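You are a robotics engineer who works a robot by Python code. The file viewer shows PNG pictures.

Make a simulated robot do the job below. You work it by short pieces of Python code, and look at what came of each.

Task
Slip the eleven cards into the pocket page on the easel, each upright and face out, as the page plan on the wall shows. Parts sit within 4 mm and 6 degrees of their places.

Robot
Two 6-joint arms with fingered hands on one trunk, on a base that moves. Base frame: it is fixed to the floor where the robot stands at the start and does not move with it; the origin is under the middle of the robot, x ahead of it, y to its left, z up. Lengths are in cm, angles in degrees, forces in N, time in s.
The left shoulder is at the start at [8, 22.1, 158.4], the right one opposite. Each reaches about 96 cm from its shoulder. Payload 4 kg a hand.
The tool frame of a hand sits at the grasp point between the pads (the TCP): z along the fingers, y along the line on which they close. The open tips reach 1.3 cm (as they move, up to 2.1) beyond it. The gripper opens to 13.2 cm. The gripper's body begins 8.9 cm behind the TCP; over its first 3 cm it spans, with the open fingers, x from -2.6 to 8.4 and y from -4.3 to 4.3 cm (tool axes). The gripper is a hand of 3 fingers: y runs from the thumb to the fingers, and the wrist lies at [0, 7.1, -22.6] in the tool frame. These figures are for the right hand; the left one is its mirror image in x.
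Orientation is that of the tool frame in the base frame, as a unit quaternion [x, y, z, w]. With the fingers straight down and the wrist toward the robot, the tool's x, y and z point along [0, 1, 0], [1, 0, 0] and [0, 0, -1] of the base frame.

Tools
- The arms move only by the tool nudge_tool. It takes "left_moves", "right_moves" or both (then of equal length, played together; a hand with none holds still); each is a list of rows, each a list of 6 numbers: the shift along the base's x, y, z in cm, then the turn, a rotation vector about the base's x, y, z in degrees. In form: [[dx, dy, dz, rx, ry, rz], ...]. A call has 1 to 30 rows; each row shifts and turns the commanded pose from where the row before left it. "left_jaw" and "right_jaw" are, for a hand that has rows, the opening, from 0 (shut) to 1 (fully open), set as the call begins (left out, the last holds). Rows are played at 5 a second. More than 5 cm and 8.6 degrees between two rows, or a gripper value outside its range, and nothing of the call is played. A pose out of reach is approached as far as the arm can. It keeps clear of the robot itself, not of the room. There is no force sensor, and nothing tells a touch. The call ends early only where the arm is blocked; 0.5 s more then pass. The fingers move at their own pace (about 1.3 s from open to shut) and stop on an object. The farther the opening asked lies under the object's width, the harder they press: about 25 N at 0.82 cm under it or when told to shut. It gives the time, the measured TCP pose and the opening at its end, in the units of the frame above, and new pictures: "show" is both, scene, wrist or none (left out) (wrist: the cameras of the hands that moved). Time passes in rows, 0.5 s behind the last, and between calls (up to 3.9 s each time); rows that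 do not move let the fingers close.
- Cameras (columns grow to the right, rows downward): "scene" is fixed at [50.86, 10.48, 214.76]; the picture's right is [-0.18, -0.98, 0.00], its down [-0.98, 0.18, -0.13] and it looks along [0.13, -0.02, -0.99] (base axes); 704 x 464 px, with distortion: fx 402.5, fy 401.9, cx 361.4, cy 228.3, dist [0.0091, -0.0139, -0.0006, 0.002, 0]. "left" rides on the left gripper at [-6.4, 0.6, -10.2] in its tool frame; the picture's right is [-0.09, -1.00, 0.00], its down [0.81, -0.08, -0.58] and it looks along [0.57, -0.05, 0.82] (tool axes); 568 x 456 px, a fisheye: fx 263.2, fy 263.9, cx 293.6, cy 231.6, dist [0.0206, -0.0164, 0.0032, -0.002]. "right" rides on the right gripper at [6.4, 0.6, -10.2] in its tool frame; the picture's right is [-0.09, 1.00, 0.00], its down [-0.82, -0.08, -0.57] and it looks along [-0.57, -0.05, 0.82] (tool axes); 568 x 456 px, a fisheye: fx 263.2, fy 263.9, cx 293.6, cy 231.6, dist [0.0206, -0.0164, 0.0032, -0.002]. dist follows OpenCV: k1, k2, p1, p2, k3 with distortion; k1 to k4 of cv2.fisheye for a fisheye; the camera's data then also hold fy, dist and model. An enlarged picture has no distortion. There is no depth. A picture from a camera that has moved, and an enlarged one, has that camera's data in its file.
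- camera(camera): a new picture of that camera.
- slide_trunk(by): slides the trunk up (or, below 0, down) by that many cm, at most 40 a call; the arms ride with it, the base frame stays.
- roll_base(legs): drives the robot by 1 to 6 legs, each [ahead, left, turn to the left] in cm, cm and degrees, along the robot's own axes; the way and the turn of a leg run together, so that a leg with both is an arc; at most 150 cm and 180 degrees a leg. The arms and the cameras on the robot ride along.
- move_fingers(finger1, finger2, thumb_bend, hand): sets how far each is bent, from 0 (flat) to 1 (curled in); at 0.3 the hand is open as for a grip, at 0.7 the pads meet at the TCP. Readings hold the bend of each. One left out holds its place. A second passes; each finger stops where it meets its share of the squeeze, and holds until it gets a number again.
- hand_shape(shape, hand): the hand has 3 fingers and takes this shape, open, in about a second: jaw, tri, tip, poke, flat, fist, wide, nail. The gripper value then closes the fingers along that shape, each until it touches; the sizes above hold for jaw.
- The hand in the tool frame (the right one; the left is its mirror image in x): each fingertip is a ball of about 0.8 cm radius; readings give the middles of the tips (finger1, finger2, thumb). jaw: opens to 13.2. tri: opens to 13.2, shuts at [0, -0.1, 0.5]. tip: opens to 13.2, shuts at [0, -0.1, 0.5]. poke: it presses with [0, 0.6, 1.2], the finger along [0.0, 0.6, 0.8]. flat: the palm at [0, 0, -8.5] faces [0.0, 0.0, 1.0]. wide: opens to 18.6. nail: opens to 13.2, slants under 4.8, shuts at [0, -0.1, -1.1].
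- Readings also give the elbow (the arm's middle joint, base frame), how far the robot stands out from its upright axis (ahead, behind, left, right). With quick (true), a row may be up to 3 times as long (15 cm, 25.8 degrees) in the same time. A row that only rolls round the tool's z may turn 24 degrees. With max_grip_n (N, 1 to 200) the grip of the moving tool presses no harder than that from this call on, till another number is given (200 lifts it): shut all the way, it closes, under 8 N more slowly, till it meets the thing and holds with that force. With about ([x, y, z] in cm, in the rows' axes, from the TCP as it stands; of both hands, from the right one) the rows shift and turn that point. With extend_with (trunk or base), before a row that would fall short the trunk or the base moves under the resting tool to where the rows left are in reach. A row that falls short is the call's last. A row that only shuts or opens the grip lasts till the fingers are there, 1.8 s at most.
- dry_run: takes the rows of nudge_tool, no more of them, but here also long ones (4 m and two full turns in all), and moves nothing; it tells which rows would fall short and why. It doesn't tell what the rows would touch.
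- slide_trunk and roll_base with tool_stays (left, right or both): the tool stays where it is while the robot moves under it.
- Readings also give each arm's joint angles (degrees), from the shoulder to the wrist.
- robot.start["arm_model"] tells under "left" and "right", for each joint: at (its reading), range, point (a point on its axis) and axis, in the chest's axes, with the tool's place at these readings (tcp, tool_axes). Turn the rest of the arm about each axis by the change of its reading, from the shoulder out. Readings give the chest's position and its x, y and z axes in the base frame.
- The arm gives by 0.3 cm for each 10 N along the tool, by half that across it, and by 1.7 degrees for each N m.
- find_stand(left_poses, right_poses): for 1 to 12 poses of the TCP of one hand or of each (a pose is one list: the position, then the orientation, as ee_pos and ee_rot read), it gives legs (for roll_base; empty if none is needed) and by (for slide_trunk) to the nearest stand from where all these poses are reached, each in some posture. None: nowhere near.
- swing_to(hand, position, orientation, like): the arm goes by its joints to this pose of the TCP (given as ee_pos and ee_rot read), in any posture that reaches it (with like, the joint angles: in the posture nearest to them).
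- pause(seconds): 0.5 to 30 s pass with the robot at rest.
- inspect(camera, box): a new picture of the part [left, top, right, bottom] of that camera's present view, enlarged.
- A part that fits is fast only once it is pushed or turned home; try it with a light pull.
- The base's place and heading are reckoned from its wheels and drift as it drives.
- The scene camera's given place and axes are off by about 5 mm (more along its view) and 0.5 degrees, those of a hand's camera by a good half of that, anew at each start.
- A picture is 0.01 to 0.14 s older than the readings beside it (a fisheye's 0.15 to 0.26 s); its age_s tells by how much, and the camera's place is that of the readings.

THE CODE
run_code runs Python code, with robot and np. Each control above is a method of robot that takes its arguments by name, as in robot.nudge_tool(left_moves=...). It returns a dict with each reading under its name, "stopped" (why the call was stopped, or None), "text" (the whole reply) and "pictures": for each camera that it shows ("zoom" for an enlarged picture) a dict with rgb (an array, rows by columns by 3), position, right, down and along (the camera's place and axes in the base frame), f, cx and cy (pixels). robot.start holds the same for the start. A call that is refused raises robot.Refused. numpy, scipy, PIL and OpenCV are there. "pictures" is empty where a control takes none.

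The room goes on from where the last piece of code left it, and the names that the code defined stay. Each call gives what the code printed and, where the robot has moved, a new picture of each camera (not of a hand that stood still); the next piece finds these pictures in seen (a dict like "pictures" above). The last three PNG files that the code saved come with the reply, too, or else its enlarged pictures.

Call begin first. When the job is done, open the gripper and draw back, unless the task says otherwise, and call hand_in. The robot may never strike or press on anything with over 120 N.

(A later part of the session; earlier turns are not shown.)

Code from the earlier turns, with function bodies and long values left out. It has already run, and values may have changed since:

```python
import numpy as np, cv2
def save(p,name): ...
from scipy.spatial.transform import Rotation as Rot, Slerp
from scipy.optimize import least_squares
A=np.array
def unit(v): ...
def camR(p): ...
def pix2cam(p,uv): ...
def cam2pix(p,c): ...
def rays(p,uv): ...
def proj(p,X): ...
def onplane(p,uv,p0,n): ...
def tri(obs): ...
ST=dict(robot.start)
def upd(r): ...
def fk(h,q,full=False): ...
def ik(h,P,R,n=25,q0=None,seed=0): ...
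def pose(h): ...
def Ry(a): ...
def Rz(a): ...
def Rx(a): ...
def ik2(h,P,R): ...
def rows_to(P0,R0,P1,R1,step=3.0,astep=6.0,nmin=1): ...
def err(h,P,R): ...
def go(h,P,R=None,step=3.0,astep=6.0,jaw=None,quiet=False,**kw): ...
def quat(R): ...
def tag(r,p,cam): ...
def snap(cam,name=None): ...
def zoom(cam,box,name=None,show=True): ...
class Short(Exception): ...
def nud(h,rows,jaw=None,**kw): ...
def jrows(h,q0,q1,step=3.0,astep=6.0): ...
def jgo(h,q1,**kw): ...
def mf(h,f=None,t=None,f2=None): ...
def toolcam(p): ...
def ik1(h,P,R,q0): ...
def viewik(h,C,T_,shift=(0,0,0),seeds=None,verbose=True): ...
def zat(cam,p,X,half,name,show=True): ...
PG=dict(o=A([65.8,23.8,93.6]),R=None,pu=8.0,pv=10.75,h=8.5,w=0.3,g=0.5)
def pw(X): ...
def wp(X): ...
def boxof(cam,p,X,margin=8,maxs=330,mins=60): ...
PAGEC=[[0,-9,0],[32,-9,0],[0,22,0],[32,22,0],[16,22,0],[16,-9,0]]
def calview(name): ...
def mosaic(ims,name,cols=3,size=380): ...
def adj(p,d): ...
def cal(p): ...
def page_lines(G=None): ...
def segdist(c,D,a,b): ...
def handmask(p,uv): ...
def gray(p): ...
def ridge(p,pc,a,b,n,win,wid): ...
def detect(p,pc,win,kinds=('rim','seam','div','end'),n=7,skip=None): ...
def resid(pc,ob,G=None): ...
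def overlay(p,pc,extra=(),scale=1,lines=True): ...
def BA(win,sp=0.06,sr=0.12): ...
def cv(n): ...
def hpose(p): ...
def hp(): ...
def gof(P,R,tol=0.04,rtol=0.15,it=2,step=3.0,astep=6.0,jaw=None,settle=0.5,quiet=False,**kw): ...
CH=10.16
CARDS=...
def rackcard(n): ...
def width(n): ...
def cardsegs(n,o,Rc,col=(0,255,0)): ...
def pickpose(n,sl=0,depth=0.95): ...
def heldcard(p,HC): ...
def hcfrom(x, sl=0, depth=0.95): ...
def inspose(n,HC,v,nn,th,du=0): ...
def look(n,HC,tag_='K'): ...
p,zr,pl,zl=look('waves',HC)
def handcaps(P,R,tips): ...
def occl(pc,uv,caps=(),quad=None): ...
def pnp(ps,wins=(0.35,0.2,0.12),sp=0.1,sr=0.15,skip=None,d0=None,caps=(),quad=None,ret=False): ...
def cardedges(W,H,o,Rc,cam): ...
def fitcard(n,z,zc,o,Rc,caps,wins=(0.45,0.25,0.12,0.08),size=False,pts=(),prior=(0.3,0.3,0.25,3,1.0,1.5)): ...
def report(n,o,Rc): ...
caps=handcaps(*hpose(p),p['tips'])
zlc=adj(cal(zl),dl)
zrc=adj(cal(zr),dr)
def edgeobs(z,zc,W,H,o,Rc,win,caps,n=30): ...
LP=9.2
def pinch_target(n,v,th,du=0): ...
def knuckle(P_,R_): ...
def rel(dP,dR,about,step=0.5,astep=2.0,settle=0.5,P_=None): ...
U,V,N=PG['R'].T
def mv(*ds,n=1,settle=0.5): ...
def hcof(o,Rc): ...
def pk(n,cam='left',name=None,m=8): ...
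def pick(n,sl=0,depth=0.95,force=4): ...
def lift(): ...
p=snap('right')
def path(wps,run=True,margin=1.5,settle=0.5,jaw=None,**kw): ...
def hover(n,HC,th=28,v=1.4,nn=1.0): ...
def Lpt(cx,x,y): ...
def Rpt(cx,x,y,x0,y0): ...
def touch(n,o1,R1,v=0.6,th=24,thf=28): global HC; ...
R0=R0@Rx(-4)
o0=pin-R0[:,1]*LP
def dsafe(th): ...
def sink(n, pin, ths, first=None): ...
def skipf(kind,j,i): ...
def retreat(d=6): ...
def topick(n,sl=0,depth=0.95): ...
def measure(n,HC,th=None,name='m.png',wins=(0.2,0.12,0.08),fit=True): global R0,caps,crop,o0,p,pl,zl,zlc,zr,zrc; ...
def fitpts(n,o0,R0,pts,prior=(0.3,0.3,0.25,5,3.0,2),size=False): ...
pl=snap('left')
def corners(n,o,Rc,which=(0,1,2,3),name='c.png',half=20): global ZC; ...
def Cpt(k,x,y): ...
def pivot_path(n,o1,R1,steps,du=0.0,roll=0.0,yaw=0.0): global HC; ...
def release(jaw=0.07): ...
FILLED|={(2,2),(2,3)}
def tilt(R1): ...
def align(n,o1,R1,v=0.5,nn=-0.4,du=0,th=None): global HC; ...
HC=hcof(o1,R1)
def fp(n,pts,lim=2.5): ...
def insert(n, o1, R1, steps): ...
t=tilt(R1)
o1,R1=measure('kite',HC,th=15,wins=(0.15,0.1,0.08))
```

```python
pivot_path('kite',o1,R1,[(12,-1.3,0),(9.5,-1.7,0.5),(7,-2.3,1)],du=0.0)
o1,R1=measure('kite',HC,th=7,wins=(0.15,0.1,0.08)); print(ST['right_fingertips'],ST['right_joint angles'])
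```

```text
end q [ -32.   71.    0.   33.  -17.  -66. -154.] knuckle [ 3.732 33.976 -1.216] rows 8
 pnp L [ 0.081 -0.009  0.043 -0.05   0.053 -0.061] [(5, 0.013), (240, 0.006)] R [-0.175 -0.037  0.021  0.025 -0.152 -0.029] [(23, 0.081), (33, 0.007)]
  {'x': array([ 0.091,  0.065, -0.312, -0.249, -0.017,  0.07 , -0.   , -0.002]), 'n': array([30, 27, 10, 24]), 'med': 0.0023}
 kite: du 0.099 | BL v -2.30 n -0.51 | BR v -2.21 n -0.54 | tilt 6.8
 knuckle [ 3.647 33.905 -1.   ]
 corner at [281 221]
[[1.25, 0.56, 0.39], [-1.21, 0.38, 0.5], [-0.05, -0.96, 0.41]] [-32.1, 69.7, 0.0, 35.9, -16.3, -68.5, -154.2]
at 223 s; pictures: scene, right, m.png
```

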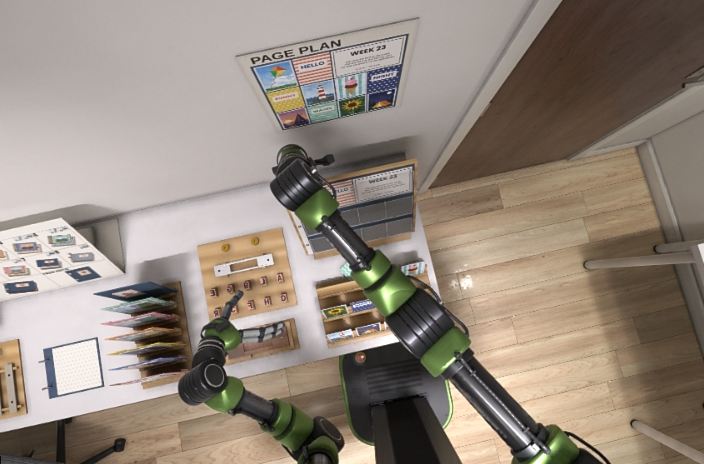

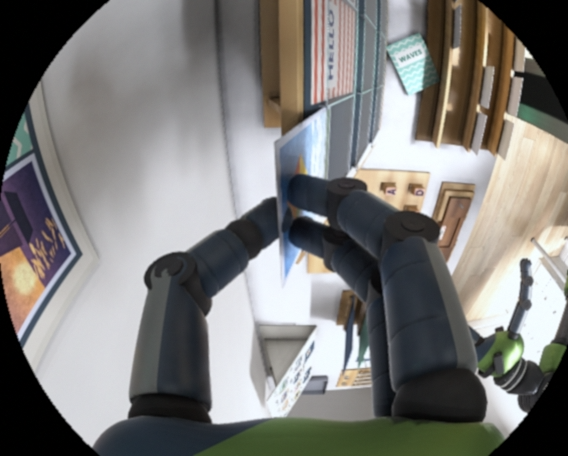

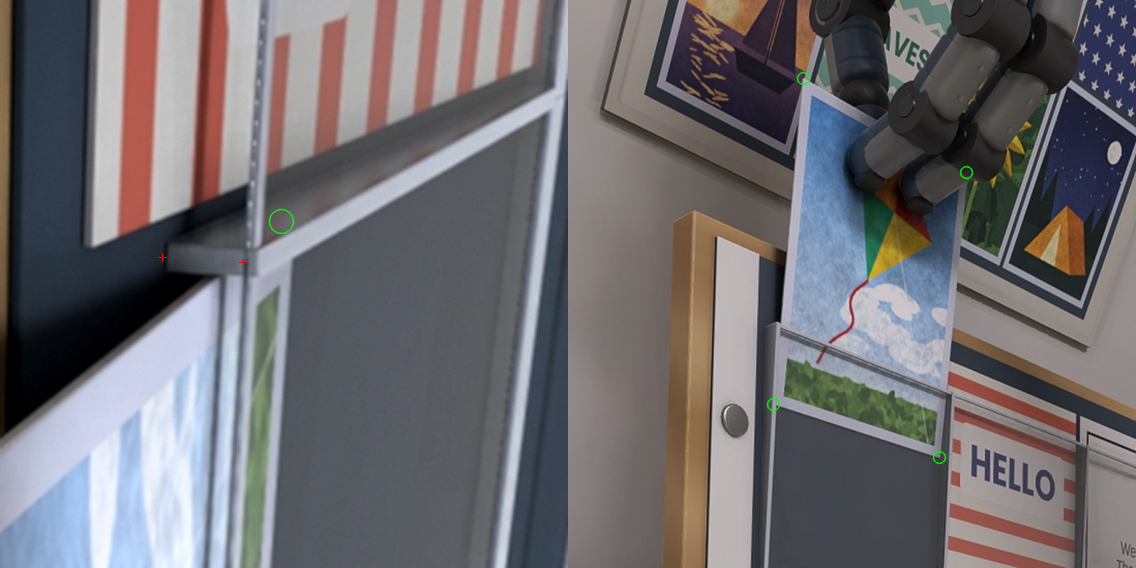

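```python
nud('right',[[0]*6]*5,jaw=0.0,max_grip_n=4); upd(robot.pause(seconds=0.7)); print(ST['right_fingertips'])
nud('right',[[0]*6]*5,jaw=0.0,max_grip_n=1); upd(robot.pause(seconds=1.0)); print(ST['right_fingertips'])
za=pk('kite')
nud('right',[[0]*6],jaw=0.045); print(ST['right_fingertips'],ST['right_gripper_width']); upd(robot.pause(seconds=0.7)); print(ST['right_fingertips'],ST['right_gripper_width'])
zb=pk('kite'); mosaic([z['rgb'][::-1,::-1] for z in(za,zb)],'m.png',cols=2,size=500)
```

```text
[[1.19, 0.69, 0.45], [-1.15, 0.56, 0.56], [0.02, -1.09, 0.43]]
[[1.19, 0.69, 0.45], [-1.15, 0.56, 0.56], [0.02, -1.09, 0.43]]
[[1.14, 1.08, 0.53], [-1.16, 1.0, 0.61], [0.09, -1.31, 0.51]] 0.45
[[1.14, 1.08, 0.53], [-1.16, 1.0, 0.61], [-0.01, -1.24, 0.44]] 0.44
at 229 s; pictures: scene, right, m.png
```

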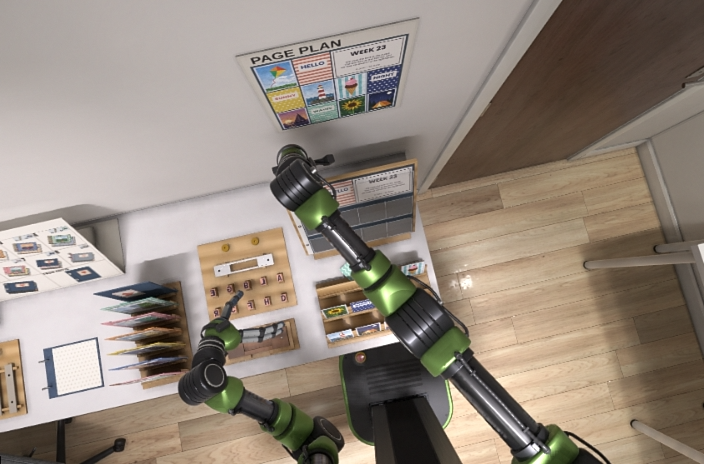

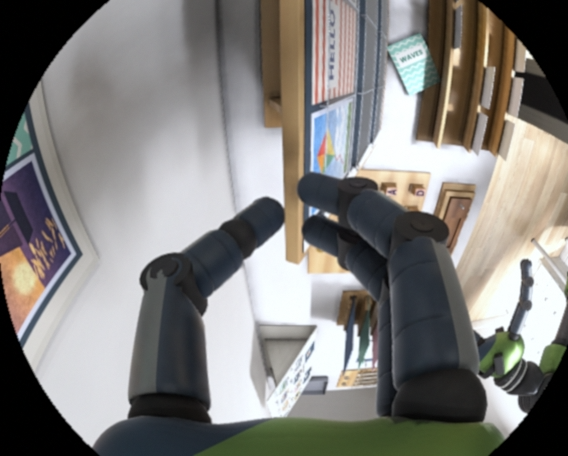

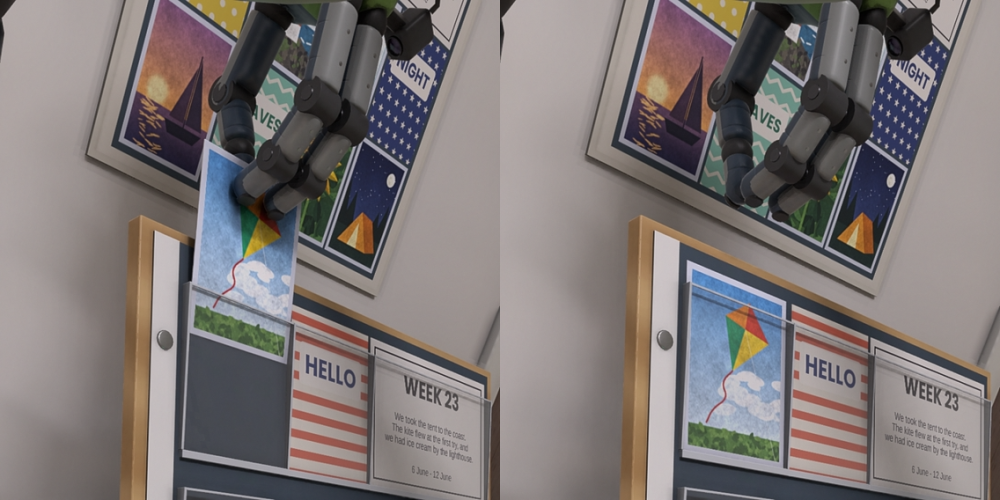

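```python
FILLED.add((2,0))
def htilt(Rh): a=PG['R'].T@(-Rh[:,2]); return np.degrees(np.arctan2(a[2],a[1]))
def thumbclear(P_,R_,y=-0.85):
    out=[]
    for t,r in(([0,y,0.45],0.9),([0,-2.3+(y+.85)*.7,-1.6],0.95),([0,-4.1+(y+.85)*.45,-4.1],1.0)):
        X=wp(P_+R_@A(t))[0]; vv=np.linspace(X[1]-1,X[1]+1,21); m=(vv%PG['pv'])
        s=np.where((m>PG['pv']-9.15)&(vv<2*PG['pv']+.06),0.02-(PG['pv']-m)*0.0365,np.where(m<0.06,0.02,-0.45)); out.append(np.hypot(vv-X[1],X[2]-s).min()-r)
    return A(out)
def fetch(n,force=10):
    global HC,o1,R1
    topick(n); pick(n,force=force); lift(); HC=hcfrom(A([0,0.1,0.1,4.2,0,0.]))
    hover(n,HC,th=30); print(ST['right_fingertips'])
    o1,R1=measure(n,HC,wins=(0.3,0.15,0.08)); corners(n,o1,R1)
retreat(); fetch('sail')
```

```text
at [37.57   2.611 90.545] err [-0.057  0.146 -0.068] [-0.175 -0.263  0.079] q [-36.3, -3.9, 0.0, 109.6, -11.4, -88.7, -147.5] w 1.91
[[1.21, 0.77, 0.49], [-1.17, 0.74, 0.45], [0.02, -0.66, 0.31]] [0.7, 0.7, 0.7]
 margin 10.4 q [-38.6, 39.9, 0.0, 68.6, -23.6, -74.9, -144.4] err [ 0.159 -0.    -0.074]
[[1.21, 0.77, 0.49], [-1.17, 0.74, 0.45], [-0.07, -0.53, 0.41]]
 pnp L [ 0.074 -0.032  0.057 -0.069  0.05  -0.037] [(80, 0.014), (198, 0.008)] R [-0.038 -0.029  0.107 -0.009 -0.132 -0.009] [(48, 0.027), (31, 0.008)]
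  {'x': array([ 0.054,  0.094,  0.052, -0.512,  0.549, -0.402, -0.   ,  0.   ]), 'n': array([30, 24,  9, 30]), 'med': 0.0015}
 sail: du -0.031 | BL v 1.42 n 1.05 | BR v 1.39 n 0.96 | tilt 29.4
 knuckle [ 4.042 15.207  3.573]
 corner at [281 221]
at 251 s; pictures: scene, right, m.png, c.png
```

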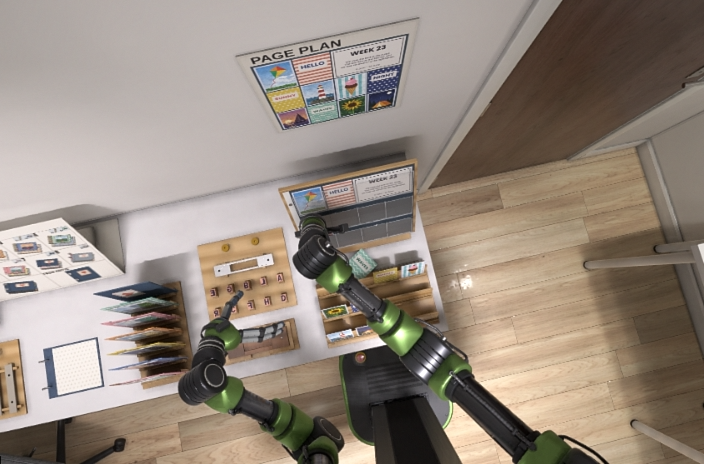

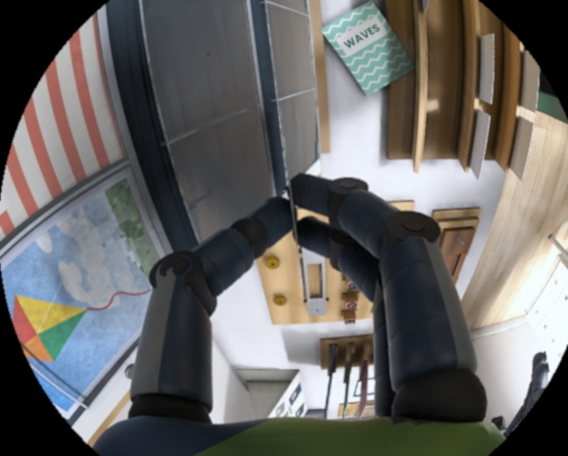

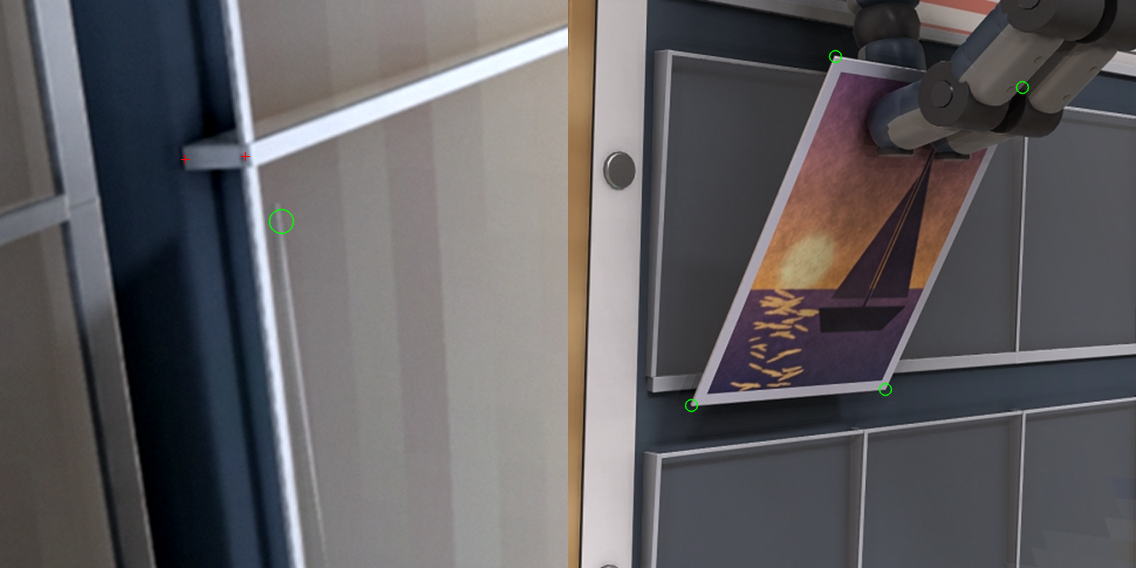

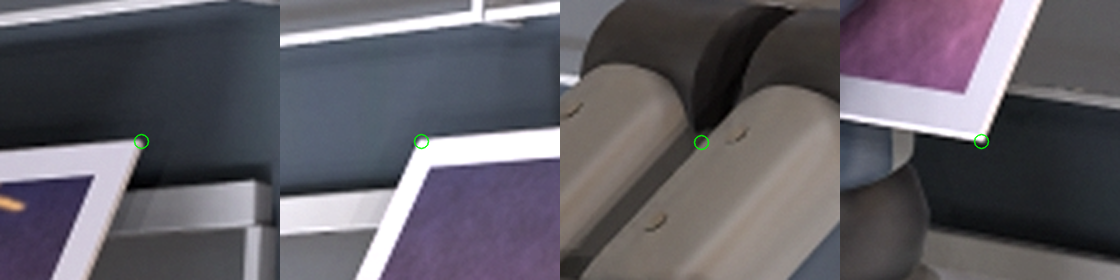

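```python
def refine(n,xy):
    o,R,inf=fitcard(n,zl,zlc,o1,R1,caps,wins=(0.1,0.07),pts=[Rpt((1,0),*xy,*crop)]*2); print(' ',inf['n'],inf['med'],(proj(zrc,o+R[:,0]*width(n)/2)[0]-crop+.5)*2-.5); report(n,o,R); return o,R
def touch2(n,o1,R1,v=0.55,th=24.5,thh=25.5):
    touch(n,o1,R1,v=v,th=th,thf=thh+tilt(R1)-htilt(hpose(p)[1]))
    o,R=measure(n,HC,th=th,wins=(0.25,0.15,0.08)); corners(n,o,R); print(' thumb',thumbclear(*hpose(p)),ST['right_fingertips']); return o,R
o1,R1=refine('sail',(277,204))
o1,R1=touch2('sail',o1,R1)
```

```text
[30 24  9 30] 0.0041 [273.623 207.615]
 sail: du 0.052 | BL v 1.42 n 0.98 | BR v 1.37 n 0.90 | tilt 29.2
 move [ 1.706  0.224 -1.359] [-0.607  0.15  -0.381] knuckle [ 3.87  14.692  1.427]
 pnp L [ 0.073 -0.039  0.057 -0.071  0.053 -0.047] [(68, 0.012), (199, 0.007)] R [ 0.006 -0.077  0.113 -0.006 -0.101 -0.026] [(43, 0.028), (25, 0.005)]
  {'x': array([-0.001, -0.019,  0.084,  0.275,  0.192,  0.069, -0.   ,  0.   ]), 'n': array([30, 25,  9, 30]), 'med': 0.0029}
 sail: du -0.042 | BL v 0.59 n -0.50 | BR v 0.61 n -0.51 | tilt 24.8
 knuckle [ 3.826 14.771  1.402]
 corner at [281 222]
 thumb [1.525 1.187 0.632] [[1.21, 0.77, 0.49], [-1.17, 0.74, 0.45], [-0.07, -0.53, 0.41]]
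at 254 s; pictures: scene, right, m.png, c.png
```

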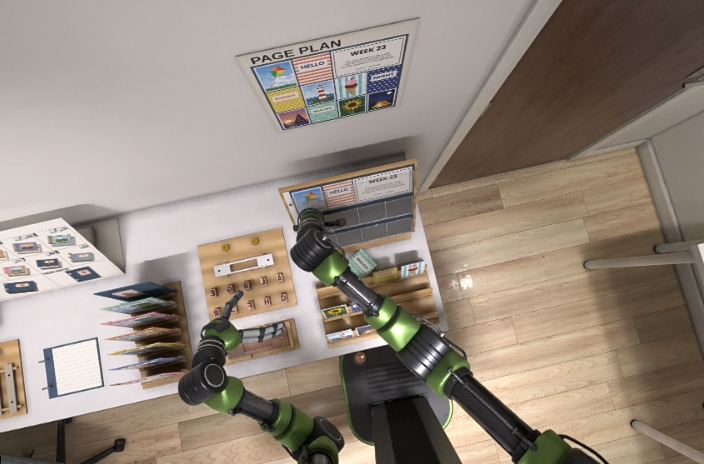

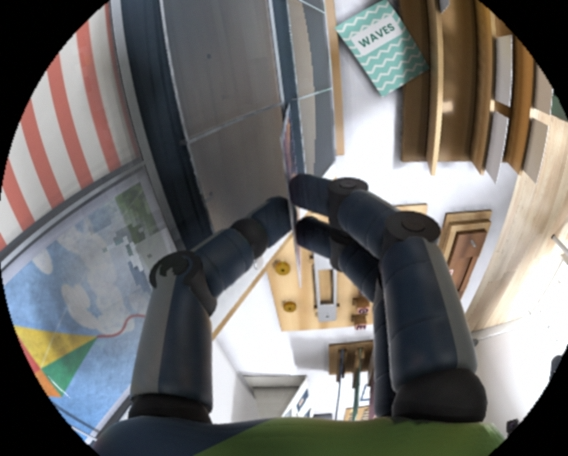

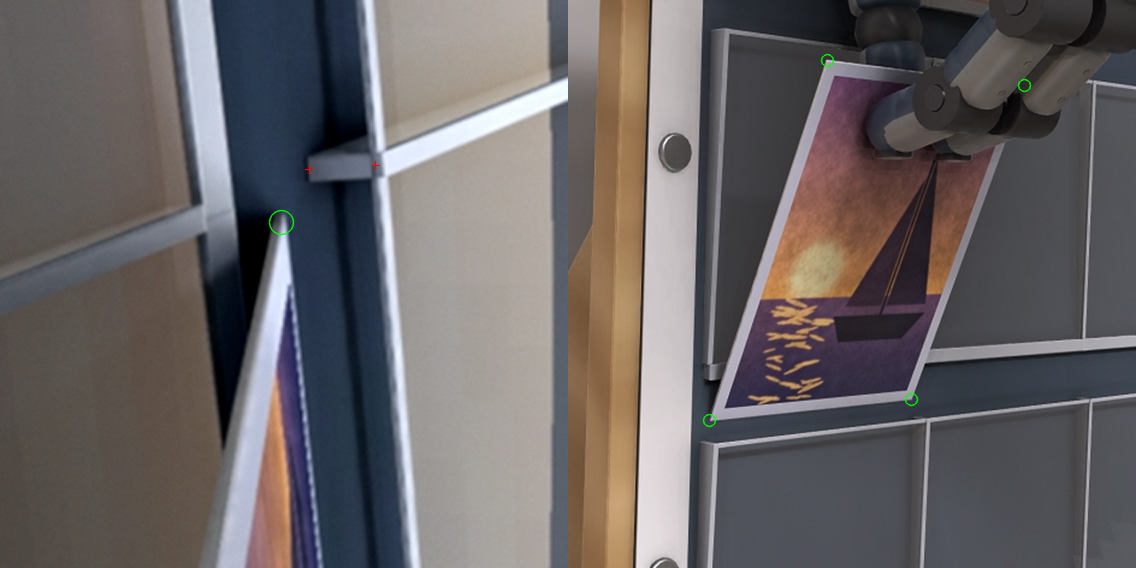

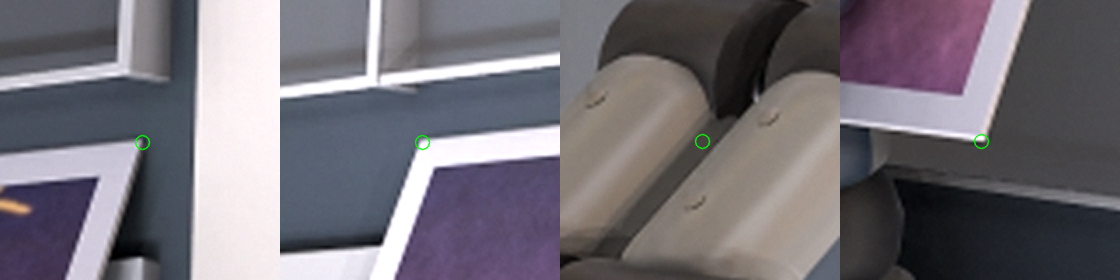

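```python
o1,R1=refine('sail',(282,213))
def insert2(n,o1,R1,thh=35,last=(16.5,-1.02)):
    t=tilt(R1); a=htilt(hpose(p)[1])-thh
    insert(n,o1,R1,[(t,0.2,0),(23.5,-0.45,a*0.1),(21,-0.65,a*0.4),(18.5,-0.85,a*0.75),(*last,a)])
    o,R=measure(n,HC,th=last[0],wins=(0.25,0.15,0.08)); print(' thumb',thumbclear(*hpose(p)),'open',thumbclear(*hpose(p),y=-1.3),ST['right_fingertips'],'hand tilt',htilt(hpose(p)[1])); return o,R
o1,R1=insert2('sail',o1,R1)
Ph,Rh=hpose(p); z=zat('left',cal(pl),Ph+Rh@A([0,-2,-2]),45,None); save(dict(rgb=np.clip(z['rgb'][::-1,::-1]*1.5,0,255).astype(np.uint8)),'a.png')
```

```text
[30 25  9 30] 0.0027 [279.058 215.752]
 sail: du -0.003 | BL v 0.59 n -0.53 | BR v 0.60 n -0.53 | tilt 24.7
 end q [ -40.   38.    0.   64.  -32.  -63. -138.] knuckle [ 3.828 13.852  1.188] rows 12
 pnp L [ 0.073 -0.009  0.049 -0.044  0.058 -0.044] [(31, 0.011), (181, 0.006)] R [-0.064  0.003  0.049 -0.018 -0.065 -0.019] [(44, 0.013), (11, 0.038)]
  {'x': array([-0.04 ,  0.223, -0.12 ,  0.012,  0.36 ,  0.655, -0.   , -0.   ]), 'n': array([30, 23, 14, 28]), 'med': 0.0027}
 sail: du 0.062 | BL v -0.99 n -0.50 | BR v -0.89 n -0.51 | tilt 16.5
 knuckle [ 3.827 13.685  1.25 ]
 corner at [376 221]
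 thumb [0.488 0.332 0.52 ] open [0.109 0.067 0.35 ] [[1.21, 0.55, 0.4], [-1.17, 0.74, 0.45], [-0.03, -0.76, 0.46]] hand tilt 34.93851386927122
at 257 s; pictures: scene, right, m.png, a.png
```

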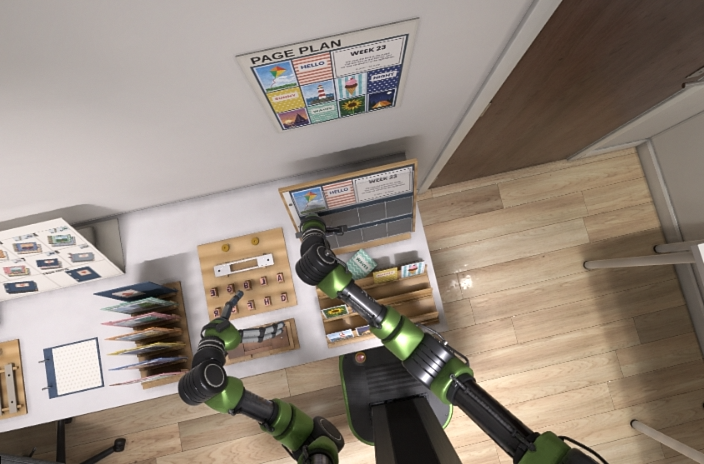

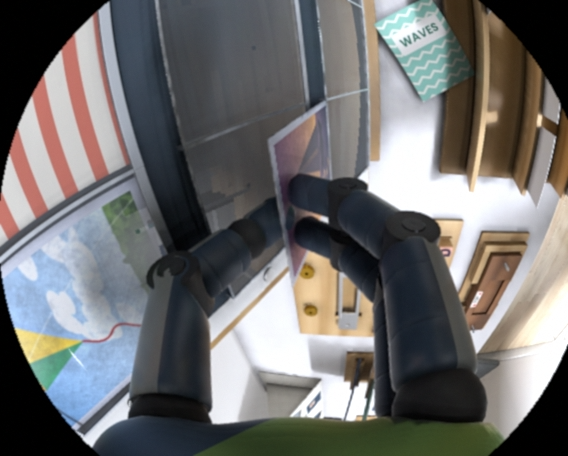

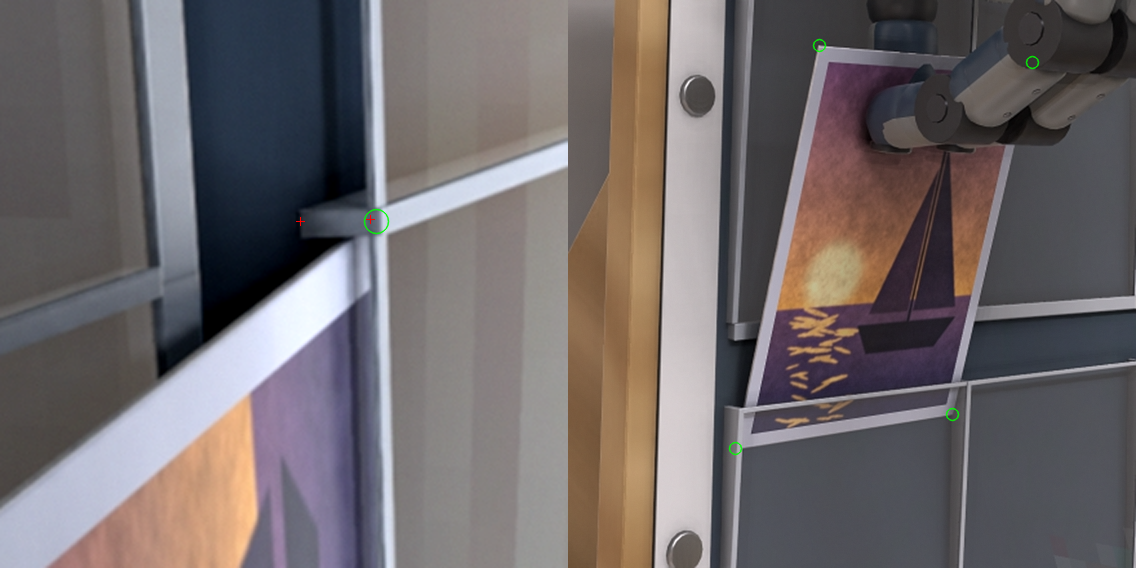

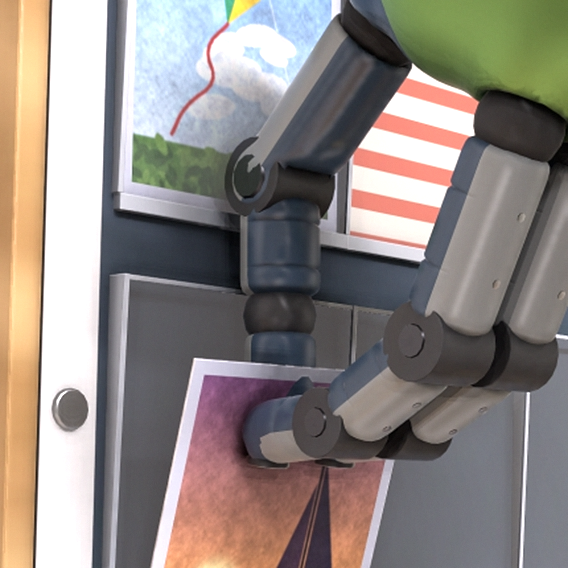

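```python
def release2(n,dv=0.0):
    if abs(dv)>0.03: mv(-V*dv,n=2)
    nud('right',[[0]*6]*5,jaw=0.0,max_grip_n=4); upd(robot.pause(seconds=0.7))
    nud('right',[[0]*6]*5,jaw=0.0,max_grip_n=1); upd(robot.pause(seconds=1.0)); print(ST['right_fingertips'])
    za=pk(n)
    nud('right',[[0]*6],jaw=0.045); upd(robot.pause(seconds=0.7)); print(ST['right_fingertips'],ST['right_gripper_width'])
    zb=pk(n); return za,zb
za,zb=release2('sail',0.15); mosaic([z['rgb'][::-1,::-1] for z in(za,zb)],'m.png',cols=2,size=500)
```

```text
[[1.23, 0.63, 0.44], [-1.2, 0.81, 0.56], [0.01, -0.79, 0.54]]
[[1.19, 1.09, 0.46], [-1.24, 1.07, 0.61], [0.05, -1.29, 0.43]] 0.59
at 264 s; pictures: scene, right, m.png
```

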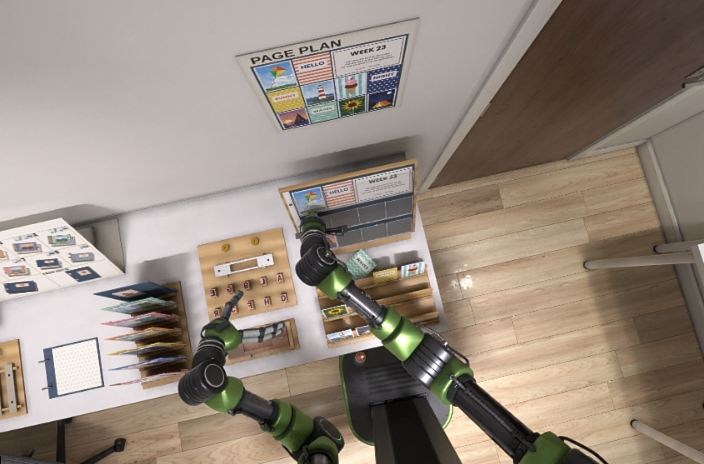

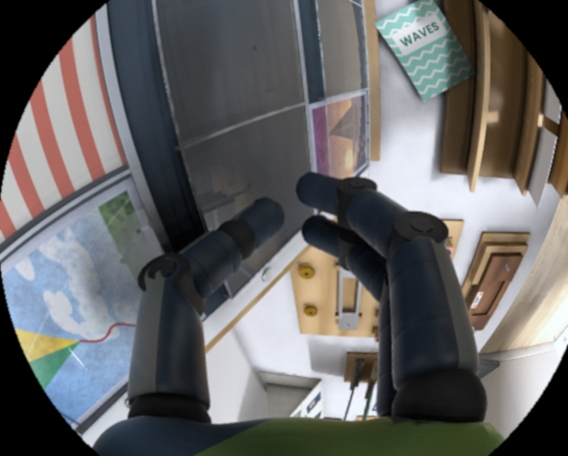

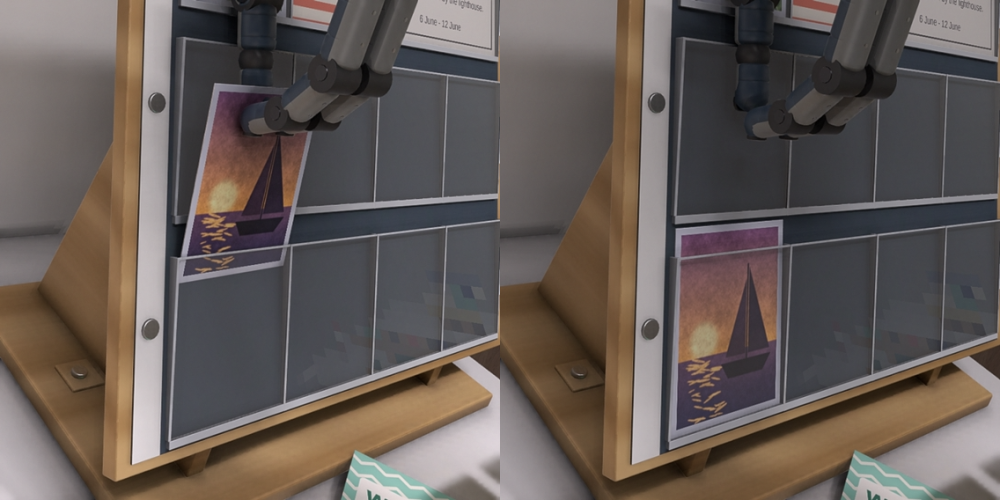

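```python
FILLED.add((0,0))
DL=A([0.075,-0.015,0.05,-0.05,0.055,-0.045])
def pnp(ps,wins=(0.3,0.18,0.12),sp=0.1,sr=0.15,skip=None,d0=None,caps=(),quad=None):
    m=np.zeros(6)
    if ps[0]['cam']=='left': m=DL.copy(); sp=0.05; sr=0.07; wins=(0.2,0.12)
    d=m.copy()
    for win in wins:
        obs=[detect(p,adj(cal(p),d),win,skip=skip,n=9) for p in ps]
        obs=[ob[~occl(adj(cal(p),d),ob[:,2:4],caps,quad)] if len(ob) else ob for p,ob in zip(ps,obs)]
        def f(x):
            r=[(x-m)/A([sp]*3+[sr]*3)]
            for p,ob in zip(ps,obs):
                if len(ob):
                    e=resid(adj(cal(p),x),ob)*ob[:,7]/(0.06 if p.get('model')=='fisheye' else 0.02); r.append(np.sign(e)*np.sqrt(np.log1p(e**2))*0.7)
            return np.concatenate(r)
        d=least_squares(f,d,max_nfev=20).x
    return d,[(len(ob),round(float(np.median(np.abs(resid(adj(cal(p),d),ob)))),3)) for p,ob in zip(ps,obs) if len(ob)]
_fitcard=fitcard
def fitcard(*a,**k):
    global LASTINF
    r=_fitcard(*a,**k); LASTINF=r[2]; return r
def good(): return np.all(LASTINF['n']>=[24,17,5,22]) and np.abs(LASTINF['x'][:3]).max()<0.3 and abs(LASTINF['x'][4])<2
def fetch_touch(n):
    global o1,R1
    retreat(); fetch(n)
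    if good(): o1=o1+U*0.04; o1,R1=touch2(n,o1,R1); print('TOUCHED')
    else: print('still hovering')
fetch_touch('sunny')
```

```text
at [52.749  3.018 90.531] err [ 0.136 -0.072 -0.082] [ 0.086  0.247 -0.342] q [-25.8, 16.3, 0.0, 84.7, -7.9, -82.7, -156.4] w 1.89
[[1.19, 0.65, 0.5], [-1.2, 0.72, 0.49], [-0.03, -0.63, 0.28]] [0.71, 0.7, 0.7]
 margin 13.1 q [-36.5, 50.9, 0.0, 65.0, -22.2, -80.6, -149.1] err [-0.144 -0.076  0.081]
[[1.24, 0.69, 0.51], [-1.2, 0.72, 0.49], [-0.03, -0.63, 0.28]]
 pnp L [ 0.097 -0.013  0.069 -0.049  0.042 -0.058] [(39, 0.01), (197, 0.007)] R [-0.122 -0.017  0.065 -0.023 -0.136  0.091] [(56, 0.042), (23, 0.012)]
  {'x': array([-0.22 ,  0.103, -0.038, -0.532,  0.262,  0.821, -0.   ,  0.001]), 'n': array([30, 25, 10, 29]), 'med': 0.0031}
 sunny: du -0.021 | BL v 1.45 n 1.19 | BR v 1.56 n 1.23 | tilt 29.8
 knuckle [ 4.099 26.051  3.961]
 corner at [282 221]
 move [ 2.02  -0.026 -1.564] [ 0.785  0.675 -0.055] knuckle [ 4.276 25.462  1.406]
 pnp L [ 0.096 -0.02   0.065 -0.052  0.043 -0.061] [(33, 0.009), (197, 0.006)] R [-0.119  0.023  0.095 -0.133 -0.072  0.015] [(44, 0.037), (16, 0.003)]
  {'x': array([-0.069, -0.06 , -0.074, -0.876,  0.268, -0.215, -0.   , -0.   ]), 'n': array([30, 24, 10, 30]), 'med': 0.0029}
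 sunny: du 0.092 | BL v 0.49 n -0.50 | BR v 0.52 n -0.52 | tilt 23.6
 knuckle [ 4.391 25.497  1.368]
 corner at [280 221]
 thumb [1.497 1.117 0.818] [[1.24, 0.69, 0.51], [-1.2, 0.72, 0.49], [0.04, -0.65, 0.41]]
TOUCHED
at 287 s; pictures: scene, right, m.png, c.png
```

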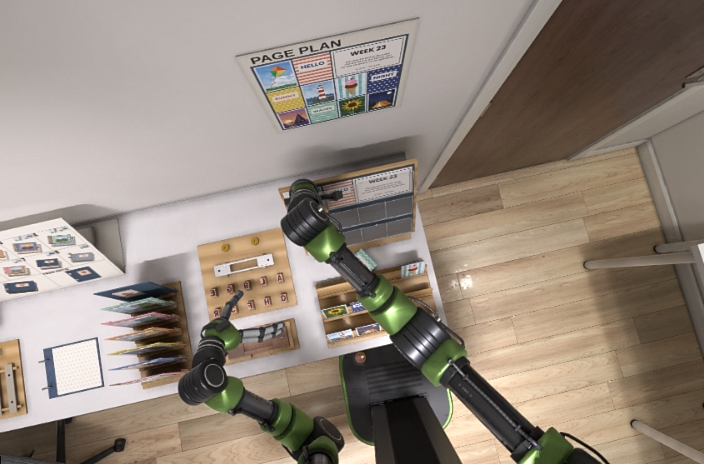

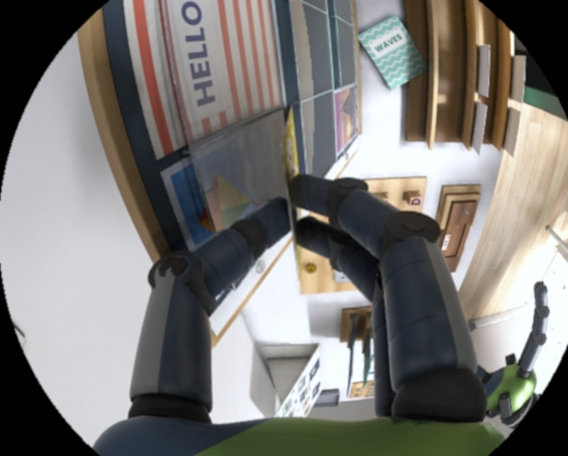

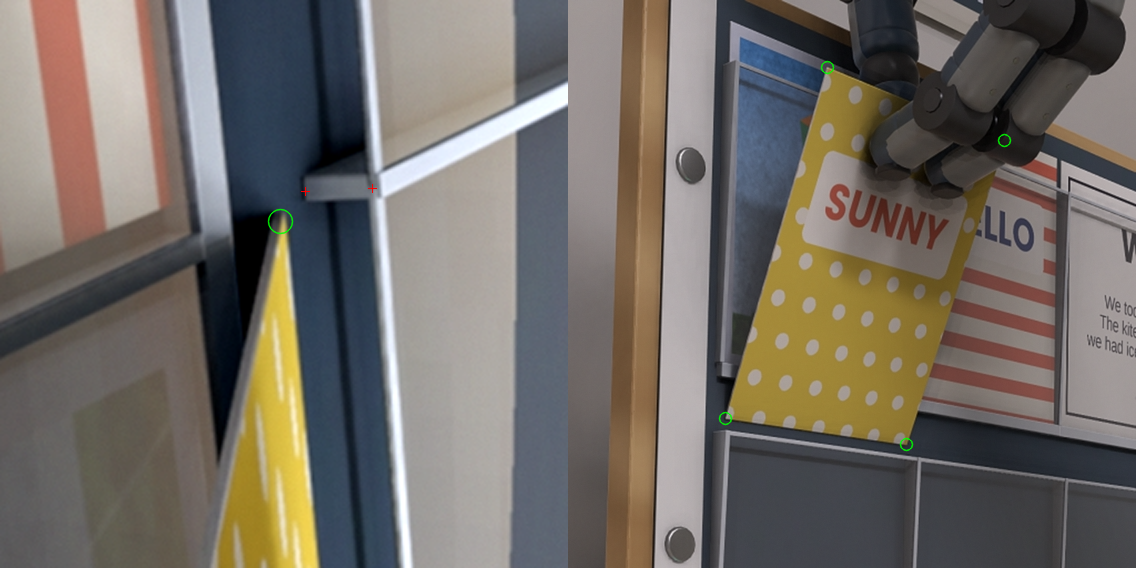

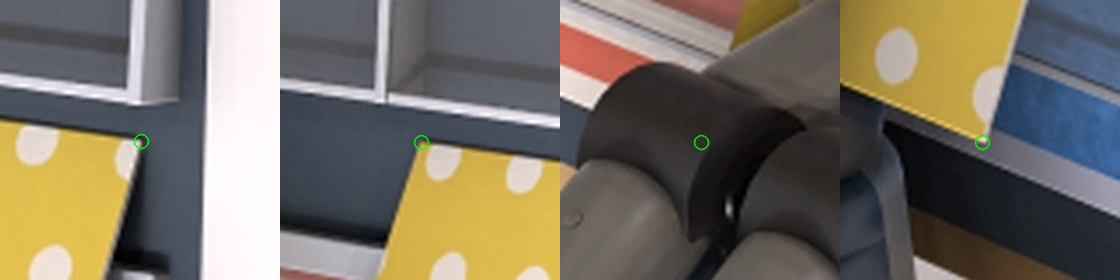

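```python
def edu(n,o): return wp(o)[0,0]-(CARDS[n][3]+.5)*PG['pu']
def center_insert(n,xy):
    global o1,R1,HC
    oa=o1.copy(); o1,R1=refine(n,xy); bias=edu(n,o1)-edu(n,oa)
    for k in range(3):
        du=edu(n,o1)
        if abs(du)<0.06: break
        HC=hcof(o1,R1); mv(-U*du,n=2,settle=0.7)
        o1,R1=measure(n,HC,wins=(0.2,0.12,0.08)); assert np.all(LASTINF['n']>=[22,15,4,20]); o1=o1+U*bias
    c=report(n,o1,R1); assert abs(edu(n,o1))<0.08 and c[:,1].min()>0.12 and c[:,2].max()<-0.3
    o1,R1=insert2(n,o1,R1,last=(16.5,-1.1))
center_insert('sunny',(282,213))
```

```text
[30 25 10 30] 0.0042 [279.22  216.505]
 sunny: du 0.122 | BL v 0.50 n -0.51 | BR v 0.52 n -0.52 | tilt 23.4
 pnp L [ 0.093 -0.013  0.056 -0.044  0.045 -0.057] [(26, 0.007), (189, 0.006)] R [ 0.027 -0.083 -0.002  0.059 -0.087  0.089] [(42, 0.042), (27, 0.007)]
  {'x': array([-0.388,  0.121,  0.067, -1.156,  1.032,  0.388, -0.   ,  0.002]), 'n': array([29, 10, 10,  2]), 'med': 0.0031}
 sunny: du -0.562 | BL v 0.44 n -0.41 | BR v 0.55 n -0.54 | tilt 22.2
 knuckle [ 4.051 25.472  1.108]
 corner at [281 222]
Traceback (most recent call last):
  File "code71", line 13, in <module>
    center_insert('sunny',(282,213))
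    ~~~~~~~~~~~~~^^^^^^^^^^^^^^^^^^^
  File "code71", line 10, in center_insert
    o1,R1=measure(n,HC,wins=(0.2,0.12,0.08)); assert np.all(LASTINF['n']>=[22,15,4,20]); o1=o1+U*bias
                                                     ~~~~~~^^^^^^^^^^^^^^^^^^^^^^^^^^^^
AssertionError
at 288 s; pictures: scene, m.png
```

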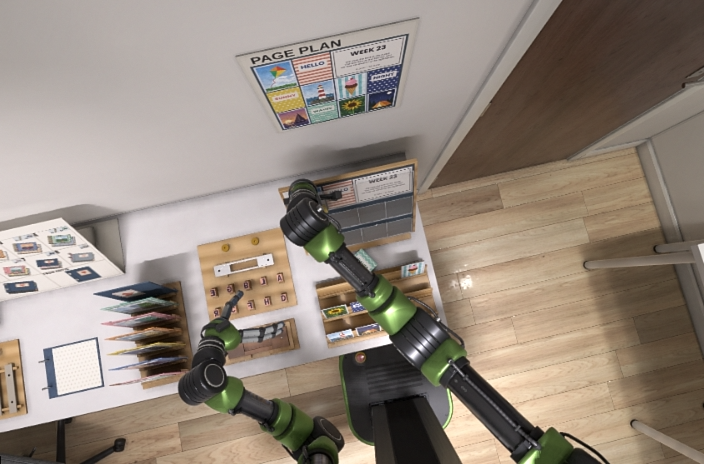

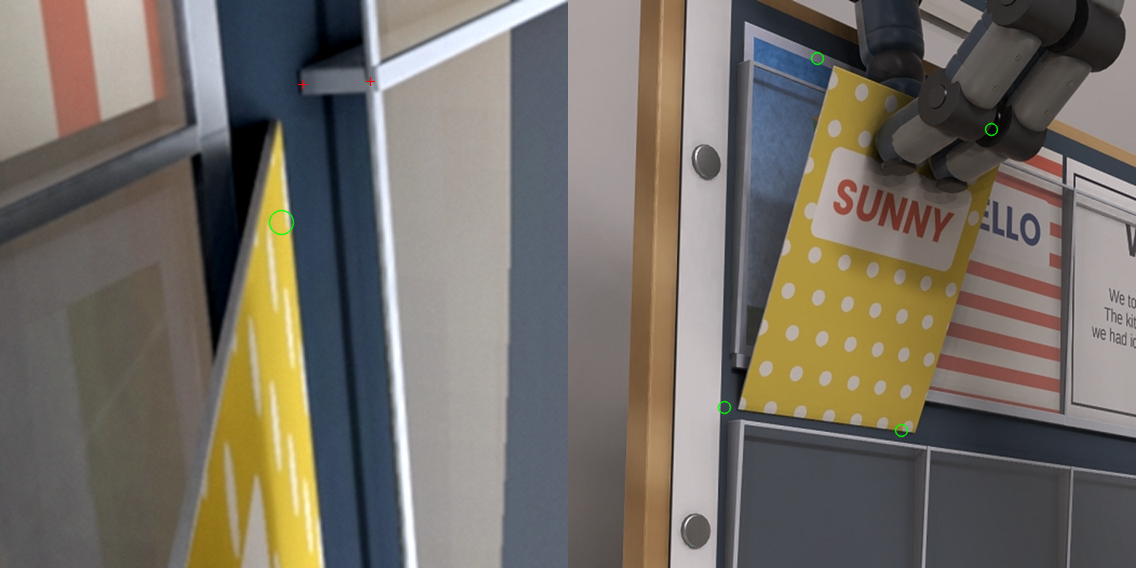

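```python
o1,R1=fp('sunny',[Lpt((-1,0),739,409),Lpt((1,0),915,432),Lpt((-1,1),835,66),Rpt((1,0),275,121,*crop)])
def bestfit(n,o,Rc,wins):
    best=None
    for du,dv in((0,0),(0.22,0),(-0.22,0),(0,0.2),(0,-0.2),(0.45,0),(-0.45,0)):
        r=_fitcard(n,zl,zlc,o+U*du+V*dv,Rc,caps,wins=wins,prior=(0.2,0.2,0.15,2,0.8,1.0)); sc=r[2]['n'].sum()-2*abs(r[2]['x'][4])-8*abs(r[2]['x'][2])
        if best is None or sc>best[0]: best=(sc,r)
        if sc>86: break
    return best[1]
def measure(n,HC,th=None,name='m.png',wins=(0.2,0.12,0.08),prior=None):
    global p,zr,pl,zl,zrc,zlc,caps,crop,o0,R0,LASTINF
    p,zr,pl,zl=look(n,HC); o,Rc=heldcard(p,HC) if prior is None else prior
    zw=zoom('left',boxof('left',cal(pl),pw(PAGEC),margin=6),'KLw',show=False)
    if th is not None:
        pin=o+Rc[:,1]*LP; Rc=Rc@Rx(th-tilt(Rc)); o=pin-Rc[:,1]*LP
    o0,R0=o,Rc
    caps=handcaps(*hpose(p),p['tips']); quad=A([s[0] for s in cardsegs(n,o,Rc)])
    dl,i2=pnp([zl,zw],caps=caps,quad=quad,skip=skipf); dr,i1=pnp([p,zr],quad=quad,skip=skipf); print(' pnp L',dl,i2,'R',dr,i1)
    zlc=adj(cal(zl),dl); zrc=adj(cal(zr),dr)
    o1,R1,LASTINF=bestfit(n,o,Rc,wins); print(' ',LASTINF['x'][:6],LASTINF['n']); report(n,o1,R1)
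    cr=proj(zrc,o1+R1[:,0]*width(n)/2)[0]; x0,y0=np.clip(cr-[140,110],0,284).astype(int); crop=(x0,y0)
    e_=zr['rgb'][y0:y0+284,x0:x0+284].astype(float); lo,hi=np.percentile(e_,[1,99.5]); e_=np.clip((e_-lo)*255/(hi-lo),0,255).astype(np.uint8)
    e_=cv2.resize(e_,None,fx=2,fy=2,interpolation=cv2.INTER_CUBIC); c=((cr-[x0,y0]+.5)*2-.5).astype(int); cv2.circle(e_,(int(c[0]),int(c[1])),12,(0,255,0),1,cv2.LINE_AA)
    print(' corner at',c)
    _,_,j,i=CARDS[n]; ud=(i+1)*PG['pu']
    for nn in(-0.535,-0.03):
        c=((proj(zrc,pw([ud,j*PG['pv']+0.06,nn]))[0]-[x0,y0]+.5)*2-.5); cv2.drawMarker(e_,(int(round(c[0])),int(round(c[1]))),(255,0,0),cv2.MARKER_CROSS,9,1)
    im=zl['rgb'].copy()
    for s in cardsegs(n,o1,R1):
        c=proj(zlc,s[0])[0]; cv2.circle(im,(int(round(c[0])),int(round(c[1]))),6,(0,255,0),1,cv2.LINE_AA)
    mosaic([e_,im[::-1,::-1]],name,cols=2,size=568)
    return o1,R1
def center_insert(n,xy):
    global o1,R1,HC
    oa=o1.copy(); o1,R1=refine(n,xy); bias=edu(n,o1)-edu(n,oa)
    for k in range(3):
        du=edu(n,o1)
        if abs(du)<0.06: break
        HC=hcof(o1,R1); mv(-U*du,n=2,settle=0.7)
        o1,R1=measure(n,HC,wins=(0.2,0.12,0.08),prior=(o1-U*(du+bias),R1)); assert np.all(LASTINF['n']>=[22,15,4,20]); o1=o1+U*bias
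    c=report(n,o1,R1); assert abs(edu(n,o1))<0.08 and c[:,1].min()>0.12 and c[:,2].max()<-0.3
    o1,R1=insert2(n,o1,R1,last=(16.5,-1.1))
center_insert('sunny',(275,121))
```

```text
x [ 0.189  0.122  0.228 -0.07   0.448  0.688] res sig [ 0.  -0.1  0.2 -0.   0.   0.2  0.  -0.1]
 sunny: du 0.062 | BL v 0.44 n -0.47 | BR v 0.56 n -0.51 | tilt 23.3
  [30 27  9 30] 0.0034 [273.42  123.281]
 sunny: du 0.046 | BL v 0.47 n -0.52 | BR v 0.56 n -0.53 | tilt 23.3
 sunny: du 0.046 | BL v 0.47 n -0.52 | BR v 0.56 n -0.53 | tilt 23.3
 end q [ -37.   48.    0.   63.  -27.  -68. -145.] knuckle [ 4.019 24.491  1.074] rows 12
 pnp L [ 0.091 -0.01   0.055 -0.043  0.043 -0.055] [(22, 0.008), (184, 0.006)] R [-0.124  0.015  0.02  -0.059 -0.029  0.065] [(51, 0.02), (4, 0.021)]
  [ 0.086  0.097 -0.222 -0.081  0.018 -0.641] [29 26 12 29]
 sunny: du -0.108 | BL v -1.03 n -0.48 | BR v -1.03 n -0.50 | tilt 16.4
 corner at [352 221]
 thumb [0.507 0.347 0.706] open [0.129 0.082 0.54 ] [[1.24, 0.59, 0.38], [-1.2, 0.72, 0.49], [-0.03, -0.64, 0.4]] hand tilt 34.8403475946957
at 292 s; pictures: scene, right, m.png
```

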